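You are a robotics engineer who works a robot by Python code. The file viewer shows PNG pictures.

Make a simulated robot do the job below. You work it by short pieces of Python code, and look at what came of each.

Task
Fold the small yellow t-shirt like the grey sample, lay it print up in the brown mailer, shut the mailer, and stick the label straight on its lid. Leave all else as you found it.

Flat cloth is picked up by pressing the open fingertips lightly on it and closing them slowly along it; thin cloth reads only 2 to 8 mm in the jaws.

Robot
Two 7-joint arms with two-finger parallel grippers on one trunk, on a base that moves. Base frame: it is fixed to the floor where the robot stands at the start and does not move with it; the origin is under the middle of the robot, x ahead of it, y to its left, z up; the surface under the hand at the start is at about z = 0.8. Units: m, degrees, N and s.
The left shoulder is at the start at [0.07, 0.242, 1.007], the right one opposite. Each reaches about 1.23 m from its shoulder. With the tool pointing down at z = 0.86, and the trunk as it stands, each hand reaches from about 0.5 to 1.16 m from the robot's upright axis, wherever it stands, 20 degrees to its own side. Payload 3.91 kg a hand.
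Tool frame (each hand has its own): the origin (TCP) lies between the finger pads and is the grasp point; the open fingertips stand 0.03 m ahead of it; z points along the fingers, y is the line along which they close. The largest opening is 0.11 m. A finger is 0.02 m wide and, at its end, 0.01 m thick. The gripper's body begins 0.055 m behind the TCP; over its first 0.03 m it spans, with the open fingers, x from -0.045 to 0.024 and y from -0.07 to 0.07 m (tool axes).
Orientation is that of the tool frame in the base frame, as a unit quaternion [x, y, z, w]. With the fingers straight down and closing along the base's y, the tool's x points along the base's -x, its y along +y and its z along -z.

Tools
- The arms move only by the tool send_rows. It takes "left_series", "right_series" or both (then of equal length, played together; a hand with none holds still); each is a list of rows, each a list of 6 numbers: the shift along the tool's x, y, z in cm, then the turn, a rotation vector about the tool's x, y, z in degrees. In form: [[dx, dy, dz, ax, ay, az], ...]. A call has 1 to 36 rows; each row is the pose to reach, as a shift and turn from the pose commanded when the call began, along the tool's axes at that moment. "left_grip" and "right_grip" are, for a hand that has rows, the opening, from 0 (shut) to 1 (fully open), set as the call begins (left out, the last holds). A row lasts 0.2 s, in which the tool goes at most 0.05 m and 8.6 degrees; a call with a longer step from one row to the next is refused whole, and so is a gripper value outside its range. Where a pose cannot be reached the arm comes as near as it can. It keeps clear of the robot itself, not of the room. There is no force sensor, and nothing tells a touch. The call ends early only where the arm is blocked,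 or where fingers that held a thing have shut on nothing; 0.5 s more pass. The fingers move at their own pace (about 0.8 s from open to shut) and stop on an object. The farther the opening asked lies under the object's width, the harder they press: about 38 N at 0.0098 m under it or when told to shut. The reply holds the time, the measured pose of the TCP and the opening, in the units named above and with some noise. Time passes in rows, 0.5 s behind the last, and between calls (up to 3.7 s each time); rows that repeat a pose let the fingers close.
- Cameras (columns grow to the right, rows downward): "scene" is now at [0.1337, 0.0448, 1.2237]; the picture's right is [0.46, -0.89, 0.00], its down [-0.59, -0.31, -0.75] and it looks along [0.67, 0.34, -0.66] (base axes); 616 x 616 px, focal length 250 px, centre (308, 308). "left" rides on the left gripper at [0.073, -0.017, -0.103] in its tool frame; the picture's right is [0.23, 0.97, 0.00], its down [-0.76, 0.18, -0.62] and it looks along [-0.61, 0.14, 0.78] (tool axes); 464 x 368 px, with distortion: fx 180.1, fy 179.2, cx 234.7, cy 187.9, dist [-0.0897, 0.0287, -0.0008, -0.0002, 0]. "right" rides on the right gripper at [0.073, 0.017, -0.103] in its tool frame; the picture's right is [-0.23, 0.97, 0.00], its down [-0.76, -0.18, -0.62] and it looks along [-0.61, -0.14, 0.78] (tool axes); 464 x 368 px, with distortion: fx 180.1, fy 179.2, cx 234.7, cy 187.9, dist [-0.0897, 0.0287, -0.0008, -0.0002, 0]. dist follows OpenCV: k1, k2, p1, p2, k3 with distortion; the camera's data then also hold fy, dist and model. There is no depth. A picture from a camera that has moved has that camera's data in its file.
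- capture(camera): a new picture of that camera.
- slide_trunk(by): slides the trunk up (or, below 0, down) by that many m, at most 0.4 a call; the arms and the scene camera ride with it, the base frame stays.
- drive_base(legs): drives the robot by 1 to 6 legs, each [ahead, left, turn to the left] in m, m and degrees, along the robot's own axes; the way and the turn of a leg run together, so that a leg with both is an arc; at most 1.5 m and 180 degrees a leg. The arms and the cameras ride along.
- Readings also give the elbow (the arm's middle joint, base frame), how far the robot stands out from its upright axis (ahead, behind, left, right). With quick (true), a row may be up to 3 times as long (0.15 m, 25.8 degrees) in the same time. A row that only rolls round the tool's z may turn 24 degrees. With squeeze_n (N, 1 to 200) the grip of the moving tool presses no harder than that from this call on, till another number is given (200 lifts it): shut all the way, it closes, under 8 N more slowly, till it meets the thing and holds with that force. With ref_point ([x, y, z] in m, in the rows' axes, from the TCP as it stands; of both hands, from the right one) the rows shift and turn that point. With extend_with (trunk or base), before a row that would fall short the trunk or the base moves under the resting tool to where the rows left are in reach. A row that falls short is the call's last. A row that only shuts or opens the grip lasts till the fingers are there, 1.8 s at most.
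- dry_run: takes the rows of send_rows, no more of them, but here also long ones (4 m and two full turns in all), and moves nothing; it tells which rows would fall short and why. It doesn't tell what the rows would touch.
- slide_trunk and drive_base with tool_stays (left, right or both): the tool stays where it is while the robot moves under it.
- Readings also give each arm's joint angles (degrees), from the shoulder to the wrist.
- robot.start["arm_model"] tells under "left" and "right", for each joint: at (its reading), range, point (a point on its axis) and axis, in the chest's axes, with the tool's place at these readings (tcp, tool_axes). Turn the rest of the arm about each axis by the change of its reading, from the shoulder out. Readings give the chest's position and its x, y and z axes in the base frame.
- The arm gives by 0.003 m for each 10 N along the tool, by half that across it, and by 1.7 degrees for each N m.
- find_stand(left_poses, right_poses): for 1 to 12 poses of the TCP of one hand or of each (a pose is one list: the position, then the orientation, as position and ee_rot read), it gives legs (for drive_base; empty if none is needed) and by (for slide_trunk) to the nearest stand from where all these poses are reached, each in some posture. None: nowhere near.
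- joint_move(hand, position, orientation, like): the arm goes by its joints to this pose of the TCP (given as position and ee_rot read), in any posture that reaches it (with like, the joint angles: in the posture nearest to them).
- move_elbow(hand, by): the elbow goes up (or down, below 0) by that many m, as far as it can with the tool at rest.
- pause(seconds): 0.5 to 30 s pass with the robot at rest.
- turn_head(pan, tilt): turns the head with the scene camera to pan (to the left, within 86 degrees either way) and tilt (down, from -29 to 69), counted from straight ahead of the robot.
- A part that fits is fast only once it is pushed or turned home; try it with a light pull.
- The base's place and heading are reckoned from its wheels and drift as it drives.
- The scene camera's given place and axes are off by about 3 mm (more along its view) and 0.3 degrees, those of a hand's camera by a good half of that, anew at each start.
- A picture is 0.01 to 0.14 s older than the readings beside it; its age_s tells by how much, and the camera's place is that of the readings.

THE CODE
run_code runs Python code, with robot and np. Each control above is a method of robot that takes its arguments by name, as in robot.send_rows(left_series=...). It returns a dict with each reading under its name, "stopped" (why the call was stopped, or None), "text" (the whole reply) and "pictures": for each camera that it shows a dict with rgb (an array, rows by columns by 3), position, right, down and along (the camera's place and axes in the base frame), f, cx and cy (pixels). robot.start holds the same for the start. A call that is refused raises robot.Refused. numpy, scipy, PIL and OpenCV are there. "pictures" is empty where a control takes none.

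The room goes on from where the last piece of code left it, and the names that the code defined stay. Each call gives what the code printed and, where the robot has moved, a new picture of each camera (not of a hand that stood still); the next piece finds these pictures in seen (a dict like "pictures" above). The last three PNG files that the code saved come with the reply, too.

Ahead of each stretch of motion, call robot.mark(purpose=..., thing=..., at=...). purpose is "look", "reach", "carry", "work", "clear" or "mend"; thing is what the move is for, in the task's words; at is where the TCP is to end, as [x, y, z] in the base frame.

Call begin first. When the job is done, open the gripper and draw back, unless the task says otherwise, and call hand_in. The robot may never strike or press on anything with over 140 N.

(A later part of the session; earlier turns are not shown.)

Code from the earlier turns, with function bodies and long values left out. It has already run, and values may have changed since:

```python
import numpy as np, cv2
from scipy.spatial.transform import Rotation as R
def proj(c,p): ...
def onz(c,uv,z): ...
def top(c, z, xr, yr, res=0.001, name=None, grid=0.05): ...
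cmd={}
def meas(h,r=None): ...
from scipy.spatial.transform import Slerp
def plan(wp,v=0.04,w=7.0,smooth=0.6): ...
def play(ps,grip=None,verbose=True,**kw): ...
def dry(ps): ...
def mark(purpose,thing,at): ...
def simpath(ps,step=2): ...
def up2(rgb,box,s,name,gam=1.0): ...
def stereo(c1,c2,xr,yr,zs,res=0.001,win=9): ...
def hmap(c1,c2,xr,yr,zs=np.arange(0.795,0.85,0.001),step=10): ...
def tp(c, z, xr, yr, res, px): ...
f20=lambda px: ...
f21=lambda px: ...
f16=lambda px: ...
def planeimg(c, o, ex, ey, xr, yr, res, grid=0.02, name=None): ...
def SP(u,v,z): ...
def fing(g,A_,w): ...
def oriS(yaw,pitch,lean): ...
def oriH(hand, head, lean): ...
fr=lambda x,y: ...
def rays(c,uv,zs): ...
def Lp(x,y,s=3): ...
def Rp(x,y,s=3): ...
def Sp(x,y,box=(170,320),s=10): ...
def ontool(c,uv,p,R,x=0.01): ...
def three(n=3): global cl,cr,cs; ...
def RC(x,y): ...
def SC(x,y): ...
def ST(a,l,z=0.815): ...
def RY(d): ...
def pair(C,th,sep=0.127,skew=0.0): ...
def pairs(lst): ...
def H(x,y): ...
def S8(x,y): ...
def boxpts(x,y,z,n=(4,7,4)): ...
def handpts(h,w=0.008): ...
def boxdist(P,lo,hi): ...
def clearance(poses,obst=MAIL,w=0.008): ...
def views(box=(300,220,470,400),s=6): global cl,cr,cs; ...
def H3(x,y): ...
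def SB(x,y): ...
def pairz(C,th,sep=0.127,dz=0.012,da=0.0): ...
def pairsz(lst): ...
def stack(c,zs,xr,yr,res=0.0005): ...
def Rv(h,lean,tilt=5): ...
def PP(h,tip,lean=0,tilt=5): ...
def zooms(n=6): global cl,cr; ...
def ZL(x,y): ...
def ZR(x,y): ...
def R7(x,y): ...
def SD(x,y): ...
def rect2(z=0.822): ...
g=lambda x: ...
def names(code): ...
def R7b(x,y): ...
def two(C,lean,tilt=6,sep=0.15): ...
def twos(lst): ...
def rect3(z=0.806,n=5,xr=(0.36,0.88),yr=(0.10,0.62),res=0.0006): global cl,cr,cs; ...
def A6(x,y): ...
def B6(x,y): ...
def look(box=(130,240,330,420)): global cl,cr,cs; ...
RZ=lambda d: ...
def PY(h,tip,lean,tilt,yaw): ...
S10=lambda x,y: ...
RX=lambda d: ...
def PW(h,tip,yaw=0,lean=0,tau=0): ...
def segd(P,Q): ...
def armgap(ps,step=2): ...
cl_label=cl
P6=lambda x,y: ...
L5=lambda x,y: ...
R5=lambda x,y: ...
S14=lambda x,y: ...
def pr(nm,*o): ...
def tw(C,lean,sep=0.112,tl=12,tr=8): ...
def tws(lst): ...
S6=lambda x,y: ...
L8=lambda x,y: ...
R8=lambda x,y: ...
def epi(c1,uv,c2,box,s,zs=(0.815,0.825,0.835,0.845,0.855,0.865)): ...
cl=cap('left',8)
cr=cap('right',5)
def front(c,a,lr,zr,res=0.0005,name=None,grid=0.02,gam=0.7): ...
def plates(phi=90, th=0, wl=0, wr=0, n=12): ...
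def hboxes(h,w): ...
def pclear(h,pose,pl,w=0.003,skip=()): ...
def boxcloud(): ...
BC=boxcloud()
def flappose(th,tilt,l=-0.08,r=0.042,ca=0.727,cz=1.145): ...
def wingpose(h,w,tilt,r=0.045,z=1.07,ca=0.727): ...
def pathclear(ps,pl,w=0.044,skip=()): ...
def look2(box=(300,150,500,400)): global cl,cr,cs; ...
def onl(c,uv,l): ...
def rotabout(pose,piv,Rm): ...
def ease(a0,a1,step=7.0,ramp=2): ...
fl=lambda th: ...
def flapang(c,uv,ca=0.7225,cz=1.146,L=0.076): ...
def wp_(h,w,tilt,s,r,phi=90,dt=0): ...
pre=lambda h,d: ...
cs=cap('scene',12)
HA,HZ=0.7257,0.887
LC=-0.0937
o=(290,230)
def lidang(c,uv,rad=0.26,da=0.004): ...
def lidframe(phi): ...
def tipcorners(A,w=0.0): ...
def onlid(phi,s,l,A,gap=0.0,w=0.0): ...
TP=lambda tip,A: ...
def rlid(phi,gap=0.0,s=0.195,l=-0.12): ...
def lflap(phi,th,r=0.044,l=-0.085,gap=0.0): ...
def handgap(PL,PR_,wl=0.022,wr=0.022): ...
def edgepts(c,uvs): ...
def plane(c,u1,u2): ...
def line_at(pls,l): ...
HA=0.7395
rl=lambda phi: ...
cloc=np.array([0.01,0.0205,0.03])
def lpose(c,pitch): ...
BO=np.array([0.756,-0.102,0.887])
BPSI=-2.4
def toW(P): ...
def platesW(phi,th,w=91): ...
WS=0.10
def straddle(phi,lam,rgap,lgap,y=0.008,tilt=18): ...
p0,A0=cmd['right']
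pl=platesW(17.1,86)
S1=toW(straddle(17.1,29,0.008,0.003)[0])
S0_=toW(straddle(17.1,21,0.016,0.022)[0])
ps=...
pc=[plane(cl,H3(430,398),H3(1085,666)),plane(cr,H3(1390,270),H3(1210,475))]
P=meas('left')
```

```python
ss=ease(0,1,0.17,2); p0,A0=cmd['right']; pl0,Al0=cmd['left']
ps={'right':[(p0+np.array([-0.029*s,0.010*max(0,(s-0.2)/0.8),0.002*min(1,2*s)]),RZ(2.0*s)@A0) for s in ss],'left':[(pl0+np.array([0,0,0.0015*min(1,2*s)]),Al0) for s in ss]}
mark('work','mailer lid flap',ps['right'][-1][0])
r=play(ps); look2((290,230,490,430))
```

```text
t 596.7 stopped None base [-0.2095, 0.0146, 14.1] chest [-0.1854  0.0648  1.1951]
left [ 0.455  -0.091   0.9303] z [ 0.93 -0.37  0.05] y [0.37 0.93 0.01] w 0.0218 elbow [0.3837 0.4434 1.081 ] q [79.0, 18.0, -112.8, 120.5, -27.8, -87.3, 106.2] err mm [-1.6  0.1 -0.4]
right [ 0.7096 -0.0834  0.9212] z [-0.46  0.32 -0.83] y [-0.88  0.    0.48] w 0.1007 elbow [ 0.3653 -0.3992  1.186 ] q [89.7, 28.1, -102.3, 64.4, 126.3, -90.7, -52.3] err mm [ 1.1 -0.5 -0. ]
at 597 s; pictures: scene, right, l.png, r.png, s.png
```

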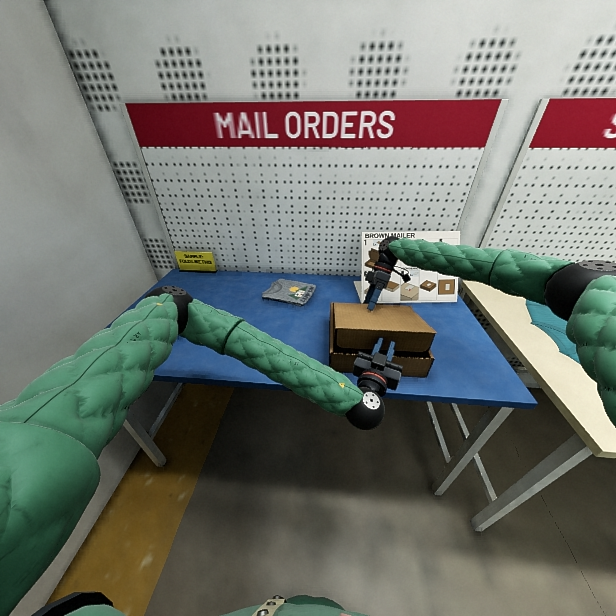

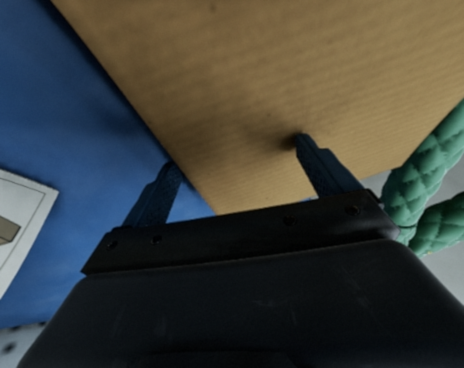

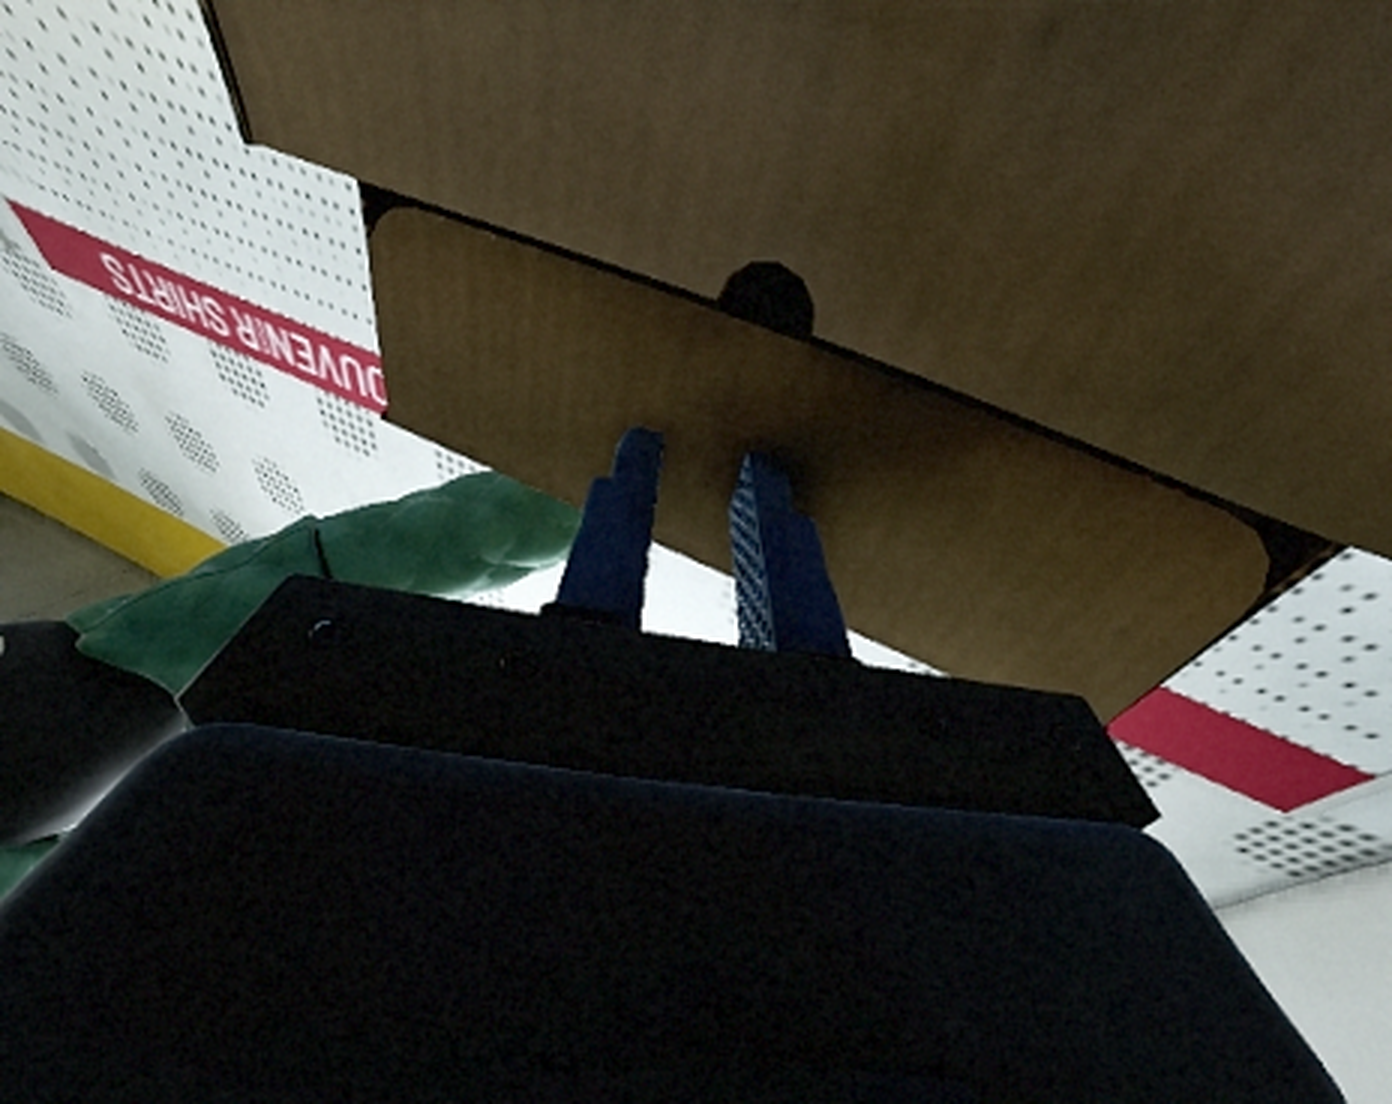

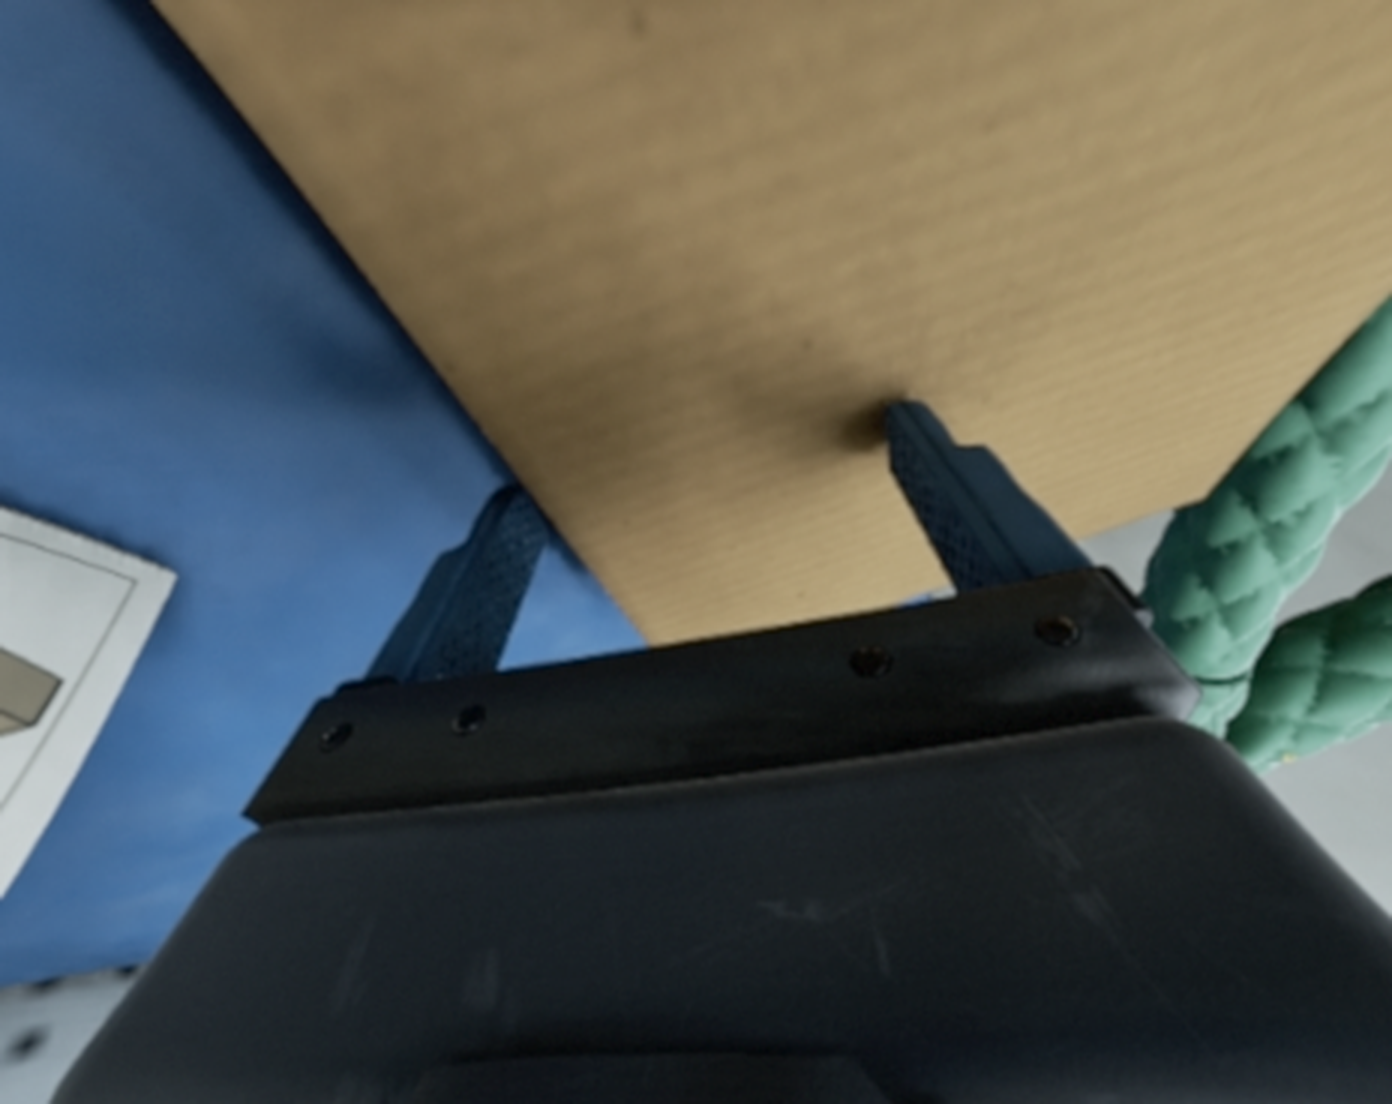

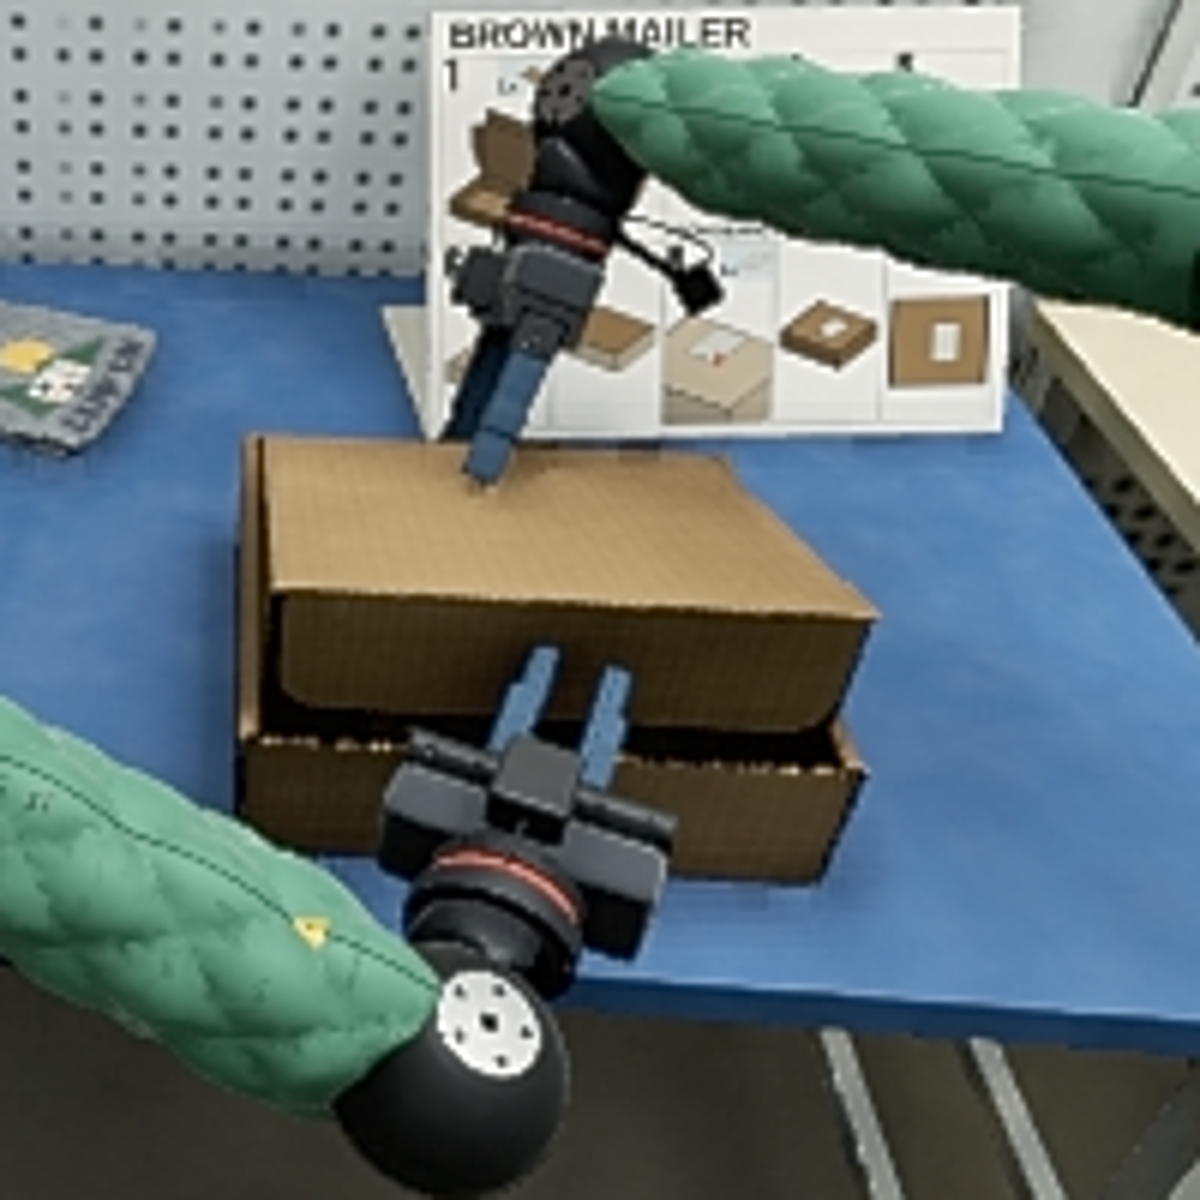

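```python
print('wall by left cam z=.885',[np.round(onz(cl,H3(*uv),0.885),4) for uv in ((260,142),(700,288),(1000,406),(1380,556))])
print('FR',np.round(onz(cs,Sp(868,772,o,6),0.886),4),'FL',np.round(onz(cs,Sp(238,738,o,6),0.886),4),'BL',np.round(onz(cs,Sp(246,436,o,6),0.886),4))
p0,A0=cmd['right']; RC=p0+A0@np.array([0.01,-0.05,0.03]); RS=(p0.copy(),A0.copy()); print('rear',RC,'front',p0+A0@np.array([0.01,0.05,0.03]))
rs=lambda d: rotabout(RS,RC,RY(-d))
pl0,Al0=cmd['left']; ss=ease(0,1,0.25,2)
ps={'right':[rs(6.0*s) for s in ss],'left':[(pl0+np.array([-0.008*s,0,-0.0245*s]),Al0) for s in ss]}
mark('work','mailer lid',rs(17.7)[0])
r=play(ps); look2((290,230,490,430))
```

```text
wall by left cam z=.885 [array([ 0.4773, -0.2495,  0.885 ]), array([ 0.4794, -0.1148,  0.885 ]), array([ 0.4755, -0.0451,  0.885 ]), array([0.475 , 0.0296, 0.885 ])]
FR [ 0.4827 -0.2438  0.886 ] FL [0.4795 0.0566 0.886 ] BL [0.7434 0.0563 0.886 ]
rear [ 0.73685927 -0.08341403  0.86931603] front [ 0.64939943 -0.08280343  0.91779699]
t 598.2 stopped None base [-0.2095, 0.0146, 14.1] chest [-0.1858  0.0647  1.1972]
left [ 0.4475 -0.091   0.9062] z [ 0.93 -0.37  0.05] y [0.37 0.93 0.01] w 0.0221 elbow [0.3805 0.439  1.066 ] q [77.1, 17.5, -114.3, 119.5, -30.2, -88.0, 107.1] err mm [-1.1  0.1  0. ]
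right [ 0.704  -0.0836  0.919 ] z [-0.37  0.31 -0.88] y [-0.92  0.    0.39] w 0.1007 elbow [ 0.3565 -0.4177  1.195 ] q [90.7, 30.2, -103.1, 69.5, 123.0, -84.6, -51.8] err mm [ 0.8 -0.6  1. ]
at 598 s; pictures: scene, right, left, l.png, r.png, s.png
```

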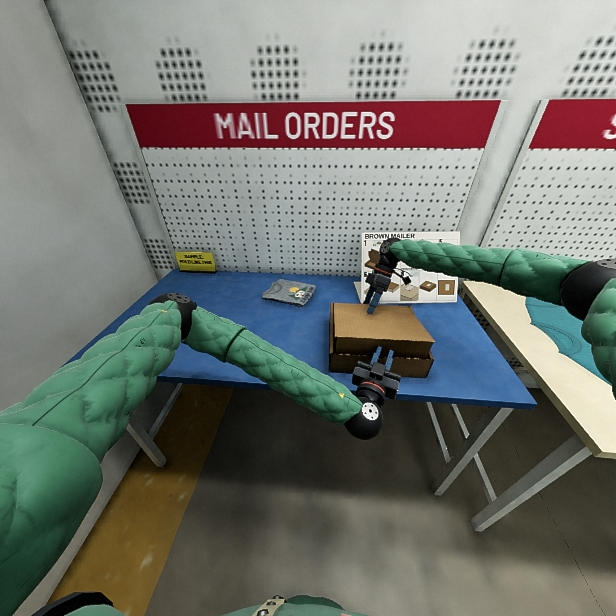

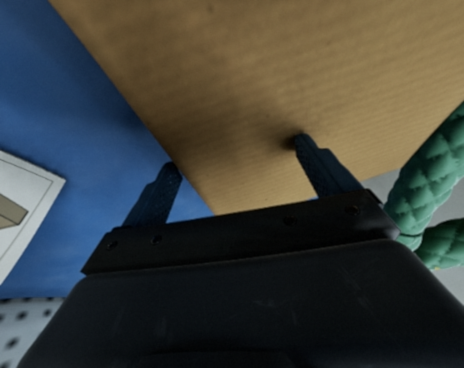

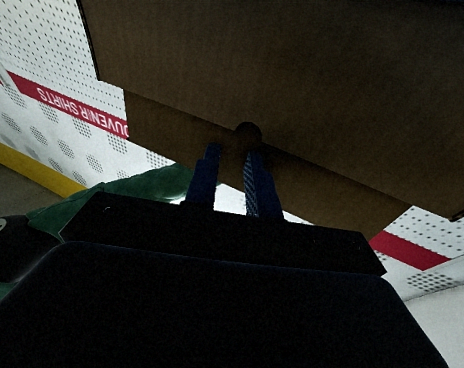

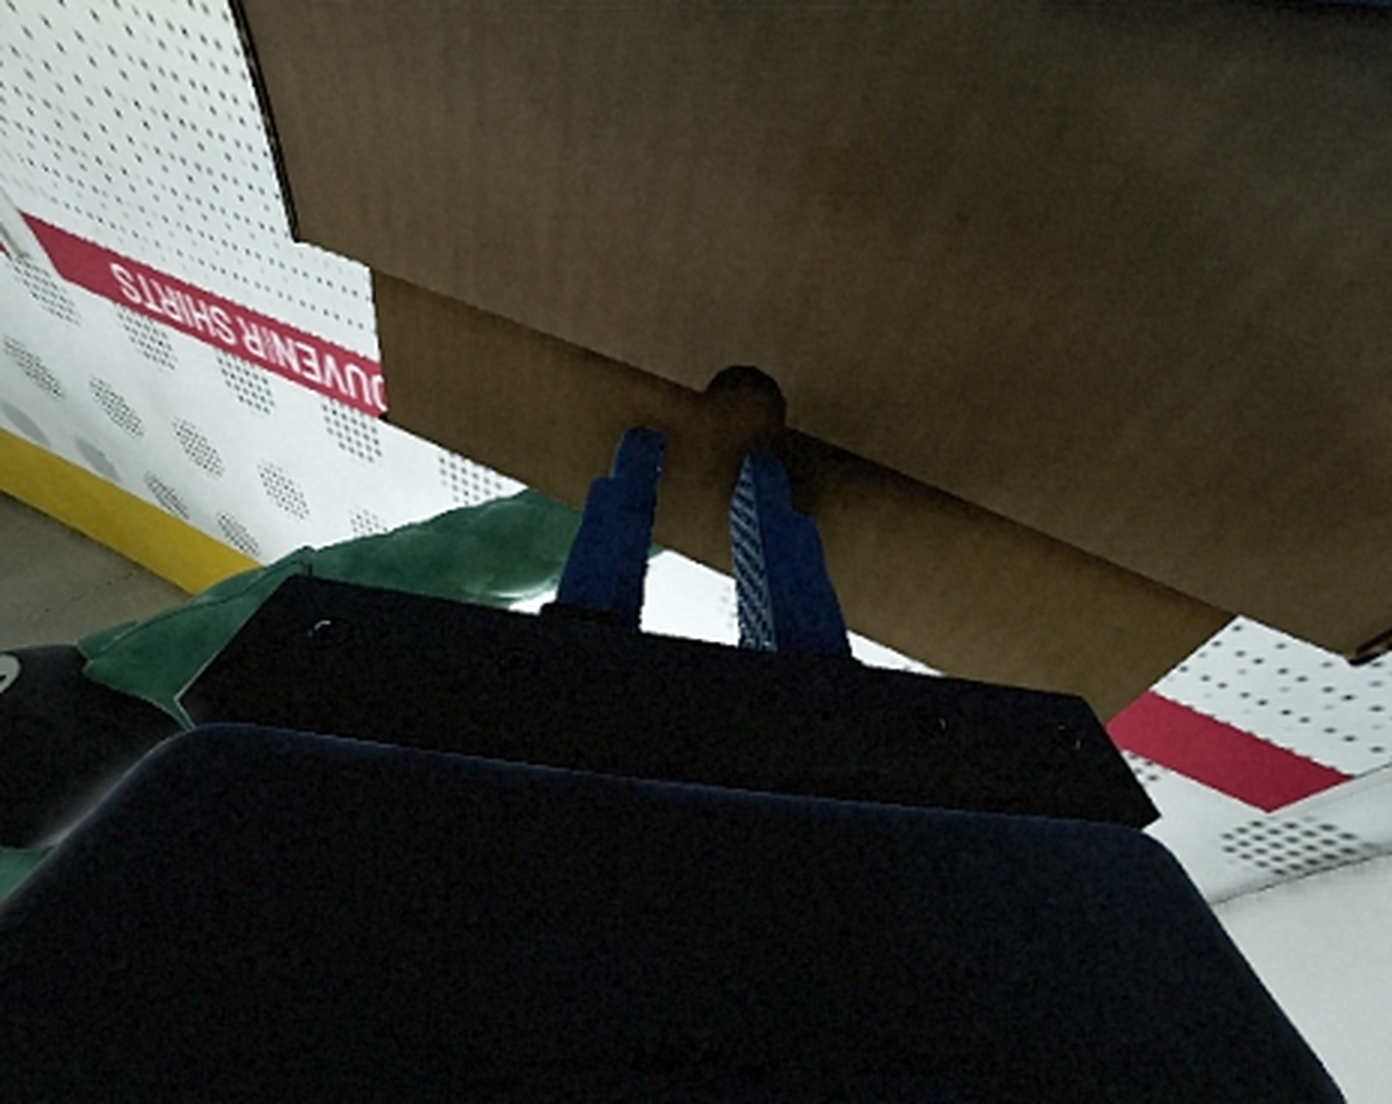

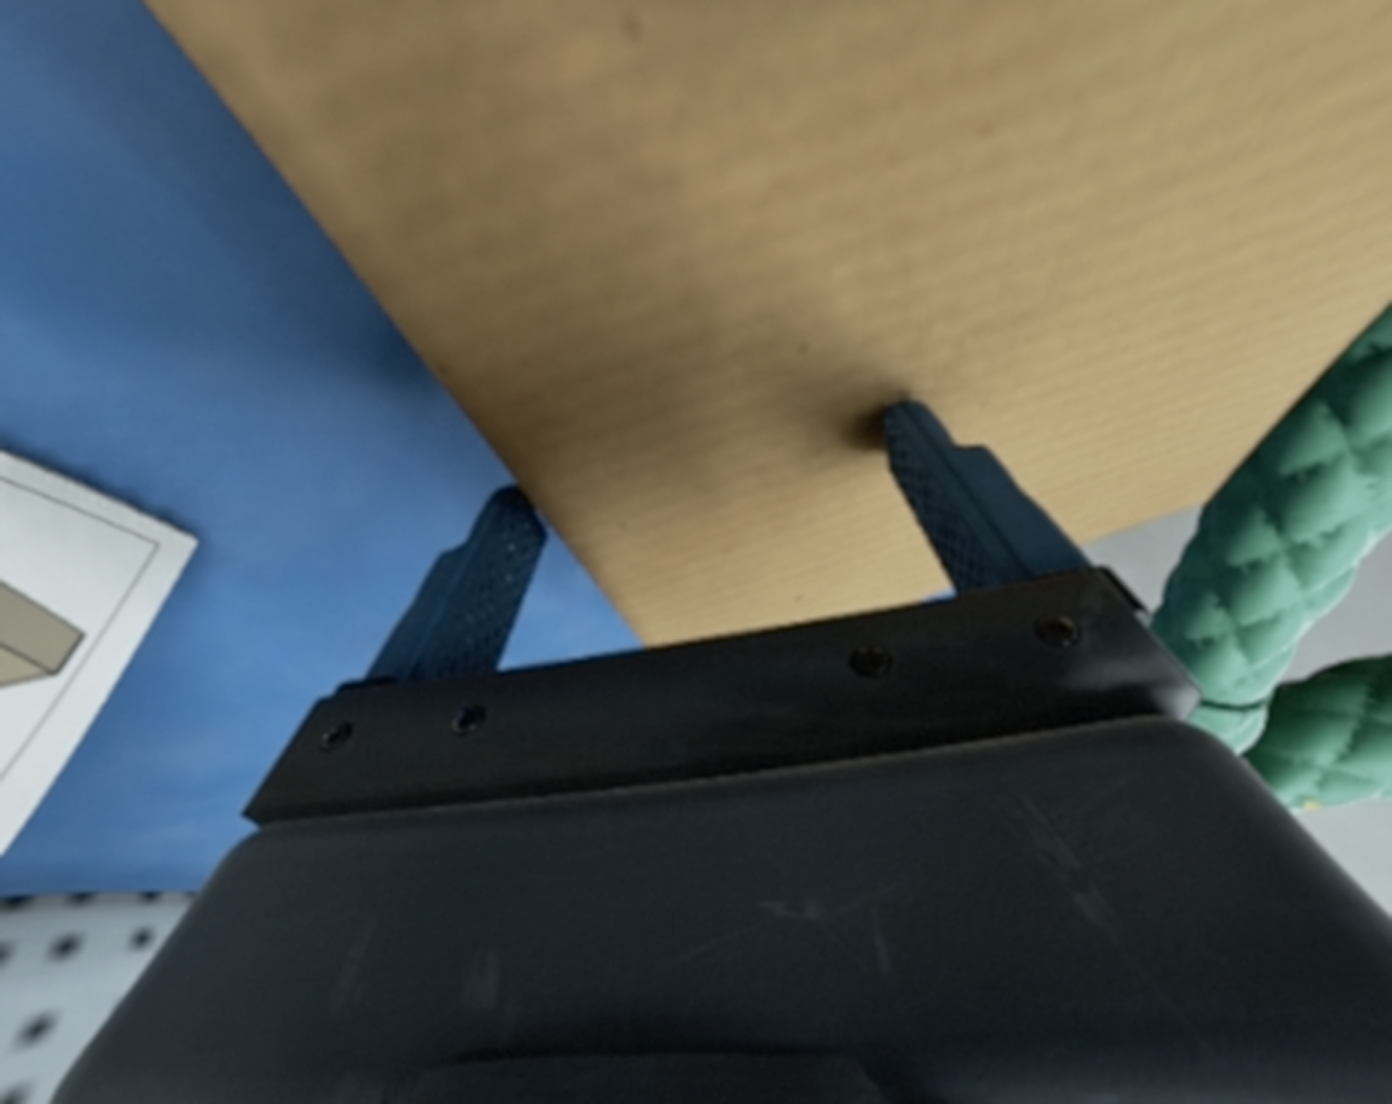

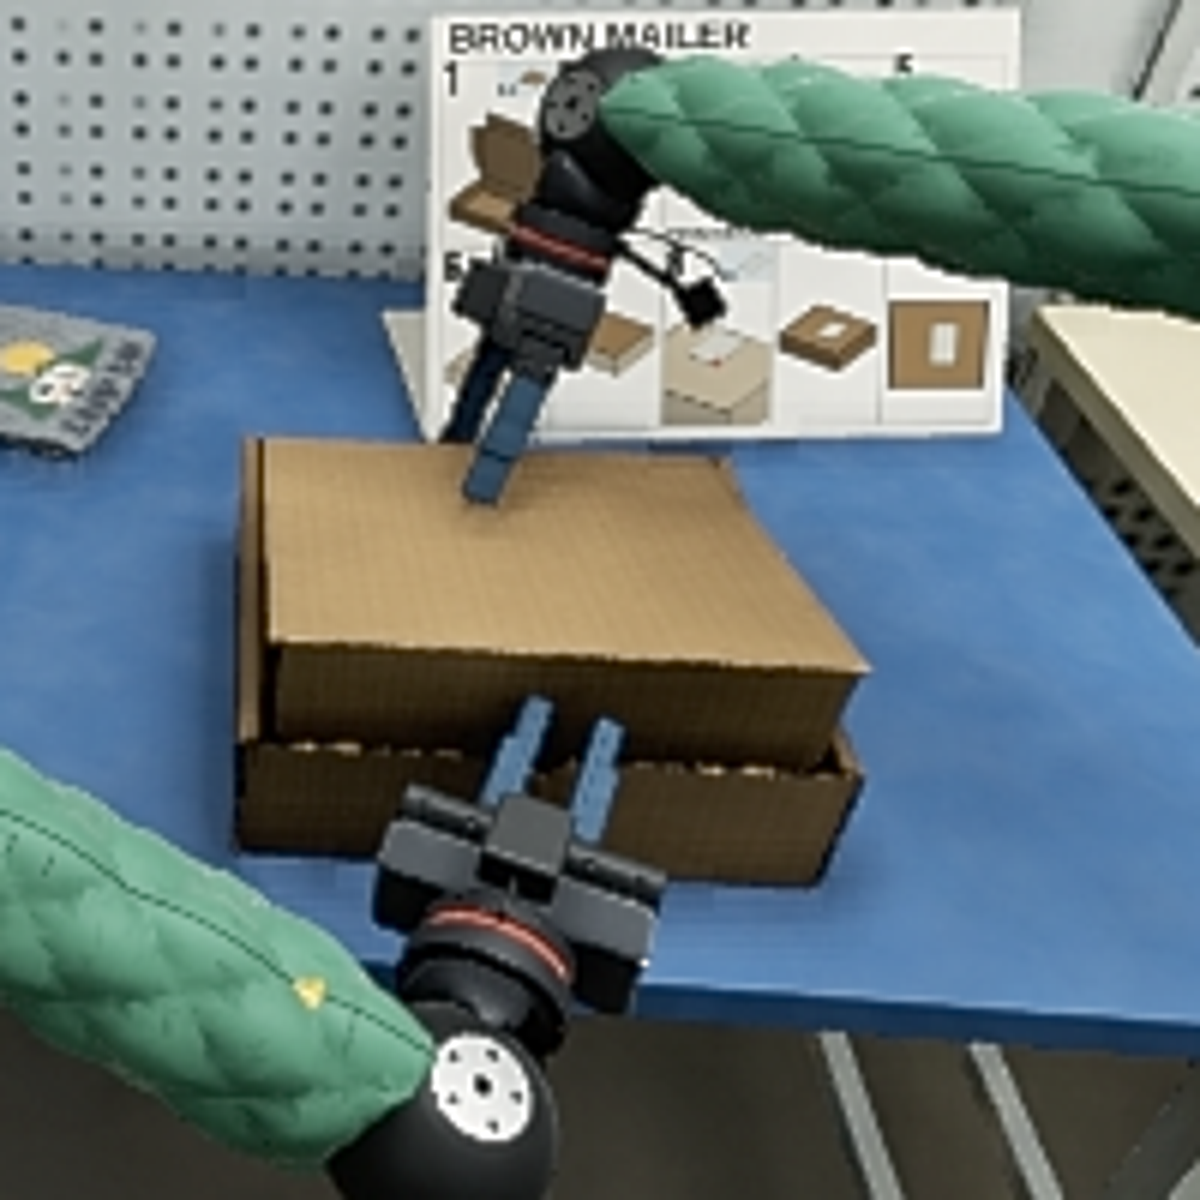

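```python
up2(cs['rgb'],(135,280,225,360),12,'s.png',0.8)
c_=cl_label; uv=proj(c_,np.array([[0.63,0.62,0.876]]))[0]; print(uv,c_['position'])
x0,y0=int(max(0,uv[0]-80)),int(max(0,uv[1]-70)); up2(c_['rgb'],(x0,y0,x0+160,y0+140),7,'l.png',0.7)
top(c_,0.876,(0.54,0.75),(0.53,0.72),0.00025,'t.png',0.02)
```

```text
[355.7145623  138.11419943] [0.66013479 0.49654855 1.0283    ]
at 598 s; pictures: s.png, l.png, t.png
```

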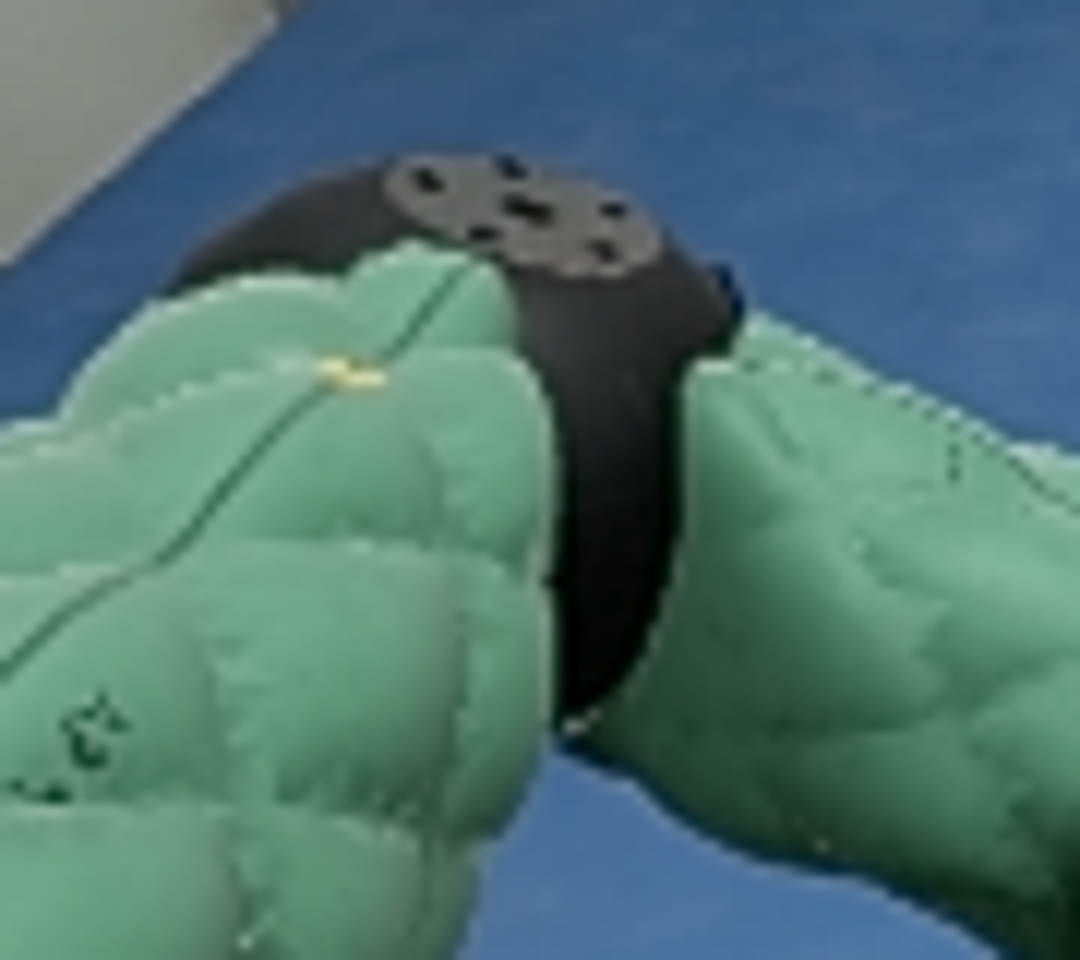

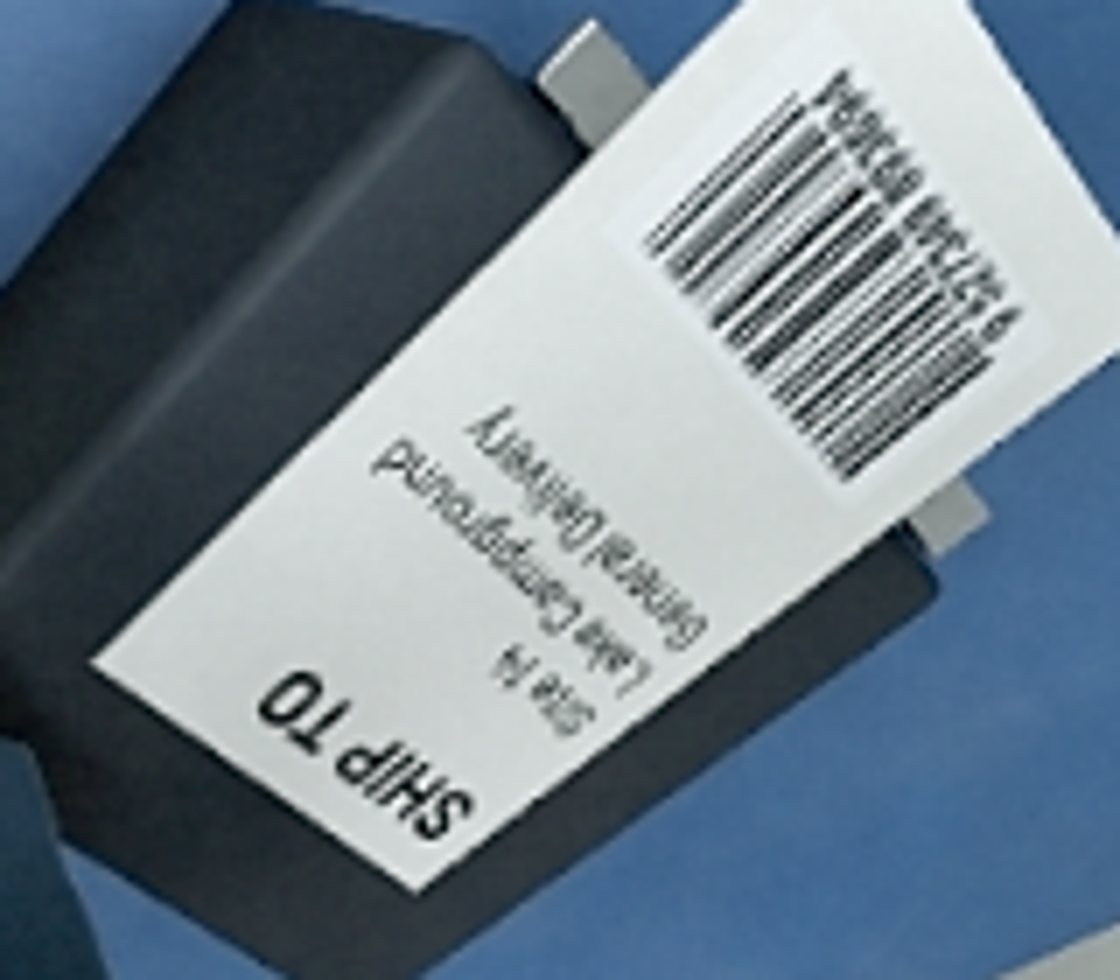

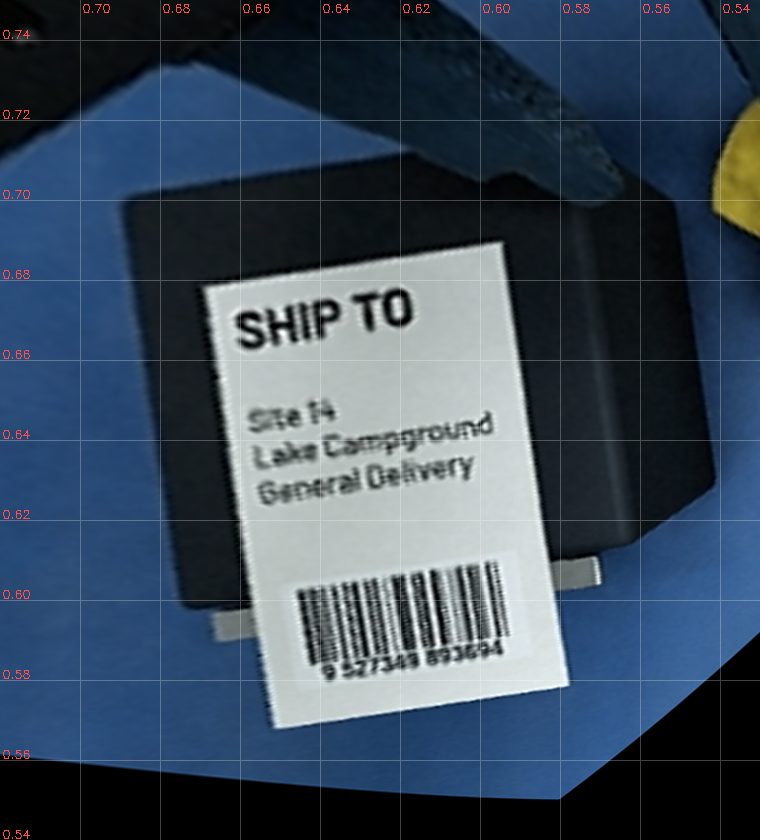

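```python
BO=np.array([0.7355,-0.0925,0.887]); BPSI=0.6
LYAW=8.7
ALB=oriH('left',LYAW,86); print(np.round(ALB,2))
LN=np.array([0.5735,0.615,0.876]); ld=np.array([np.cos(np.radians(LYAW)),np.sin(np.radians(LYAW)),0])
pl0,Al0=cmd['left']
sl=Slerp([0,1],R.from_matrix(np.array([Al0,ALB])))
def mixA(s,dp): A=sl(s).as_matrix(); z=A[:,2]; ax=np.cross([0,0,1],z); ax/=np.linalg.norm(ax); return R.from_rotvec(ax*np.radians(dp)).as_matrix()@A
wpL=[(pl0+np.array([-0.03,0.012,0.004]),Al0),TP((0.44,-0.01,0.955),mixA(0.15,14)),TP((0.49,0.15,0.985),mixA(0.4,24)),TP((0.55,0.36,0.97),mixA(0.7,18)),TP((0.525,0.54,0.915),mixA(0.95,5)),TP(LN-0.045*ld+np.array([0,0,0.004]),ALB)]
ps=plan({'left':wpL},v=[0.02,0.04,0.045,0.045,0.045,0.03],w=7,smooth=0.6)
n=len(ps['left']); dd=np.concatenate([[6,6],ease(6,19.2,2.0,2)]); dd=np.concatenate([dd,[dd[-1]]*(n-len(dd))])
ps['right']=[rs(d) for d in dd]
tb=np.array([(a,l,0.8) for a in np.arange(0.415,0.8,0.01) for l in np.arange(-0.2,0.85,0.01)])
dsp=boxpts((0.59,0.72),(0.565,0.695),(0.8,0.877),(14,14,9))
for i,P in enumerate(ps['left']):
    pl=platesW(17.7-min(dd[i],17.7),100); pl['table']=tb; pl['disp']=dsp
    c_=pclear('left',P,pl,0.03); print(i,np.round(P[0]+0.03*P[1][:,2],3),c_['flap'],c_['box'],c_['table'],c_['disp'])
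print('front finger z',[round(float((rs(d)[0]+rs(d)[1]@np.array([0.01,0.05,0.03]))[2]),4) for d in (6,17.7,19.2)])
simpath({'left':ps['left']}); r=dry(ps)
```

```text
[[-0.15  0.07  0.99]
 [ 0.99  0.01  0.15]
 [-0.    1.   -0.07]]
0 [ 0.471 -0.1    0.908] (0.0, 'f+') (0.012, 'f+') (0.047, 'cam') (0.592, 'body')
1 [ 0.457 -0.093  0.911] (0.014, 'f+') (0.016, 'f+') (0.061, 'cam') (0.59, 'body')
2 [ 0.447 -0.078  0.919] (0.024, 'f+') (0.029, 'f+') (0.077, 'cam') (0.579, 'body')
3 [ 0.444 -0.054  0.931] (0.027, 'f+') (0.043, 'f+') (0.096, 'cam') (0.56, 'body')
4 [ 0.442 -0.028  0.945] (0.032, 'f+') (0.058, 'f+') (0.118, 'cam') (0.541, 'body')
5 [0.446 0.003 0.956] (0.045, 'f+') (0.067, 'f-') (0.136, 'cam') (0.516, 'body')
6 [0.457 0.043 0.965] (0.052, 'f-') (0.067, 'f-') (0.148, 'cam') (0.482, 'body')
7 [0.47  0.086 0.973] (0.069, 'f-') (0.071, 'f-') (0.155, 'cam') (0.447, 'body')
8 [0.483 0.129 0.98 ] (0.107, 'f-') (0.096, 'f-') (0.161, 'f-') (0.415, 'body')
9 [0.496 0.172 0.983] (0.143, 'f-') (0.129, 'f-') (0.162, 'f-') (0.383, 'body')
10 [0.509 0.216 0.98 ] (0.173, 'body') (0.161, 'body') (0.159, 'cam') (0.344, 'cam')
11 [0.521 0.26  0.977] (0.193, 'body') (0.179, 'body') (0.153, 'cam') (0.304, 'cam')
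12 [0.534 0.304 0.974] (0.222, 'body') (0.206, 'body') (0.148, 'cam') (0.268, 'cam')
13 [0.544 0.347 0.97 ] (0.256, 'body') (0.239, 'body') (0.14, 'body') (0.228, 'f+')
14 [0.545 0.391 0.96 ] (0.292, 'body') (0.274, 'body') (0.125, 'body') (0.189, 'f+')
15 [0.54  0.434 0.947] (0.332, 'body') (0.313, 'body') (0.106, 'body') (0.149, 'f-')
16 [0.534 0.476 0.934] (0.375, 'body') (0.356, 'body') (0.087, 'body') (0.11, 'f-')
17 [0.529 0.518 0.921] (0.419, 'body') (0.4, 'body') (0.068, 'body') (0.081, 'f-')
18 [0.526 0.552 0.908] (0.456, 'body') (0.437, 'body') (0.051, 'body') (0.069, 'f-')
19 [0.527 0.579 0.895] (0.483, 'wrist') (0.464, 'wrist') (0.034, 'body') (0.063, 'f-')
20 [0.529 0.601 0.884] (0.503, 'wrist') (0.484, 'wrist') (0.021, 'body') (0.061, 'f-')
21 [0.529 0.608 0.88 ] (0.51, 'wrist') (0.491, 'wrist') (0.016, 'body') (0.061, 'f-')
front finger z [0.9084, 0.8889, 0.8863]
left q [ 105.   78. -147.  118.  -39.  -60.   42.] elbow [0.01 0.83 1.21] lid clear -0.017 ik err 0.0 lmax 0.83
dry: 22 rows; every row is in reach
at 598 s; pictures: scene
```

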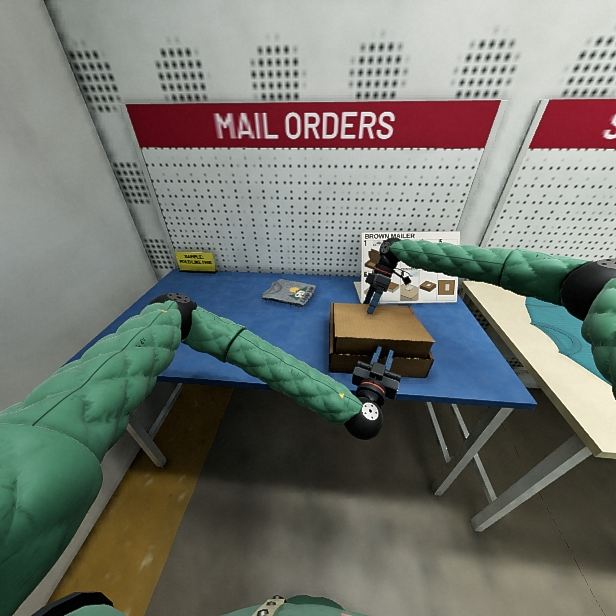

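```python
mark('work','mailer lid',rs(19.2)[0])
k=12
r=play({h:ps[h][:k] for h in ps},verbose=False) if False else None
r=play(ps,grip={'left':0.3}); look2((290,230,490,430))
```

```text
t 603.8 stopped None base [-0.2095, 0.0146, 14.1] chest [-0.1889  0.0692  1.198 ]
left [0.4998 0.6039 0.8815] z [ 0.99  0.15 -0.07] y [0.07 0.01 1.  ] w 0.033 elbow [-0.0226  0.8394  1.171 ] q [86.0, 81.8, -123.0, 119.5, -39.3, -56.4, 35.6] err mm [ 0.4  0.2 -0.6]
right [ 0.6932 -0.0821  0.9117] z [-0.17  0.31 -0.94] y [-0.98  0.    0.18] w 0.1 elbow [ 0.3364 -0.4528  1.203 ] q [91.6, 34.5, -103.9, 78.7, 114.7, -72.6, -50.1] err mm [0.2 0.8 2.7]
at 604 s; pictures: scene, right, left, l.png, r.png, s.png
```

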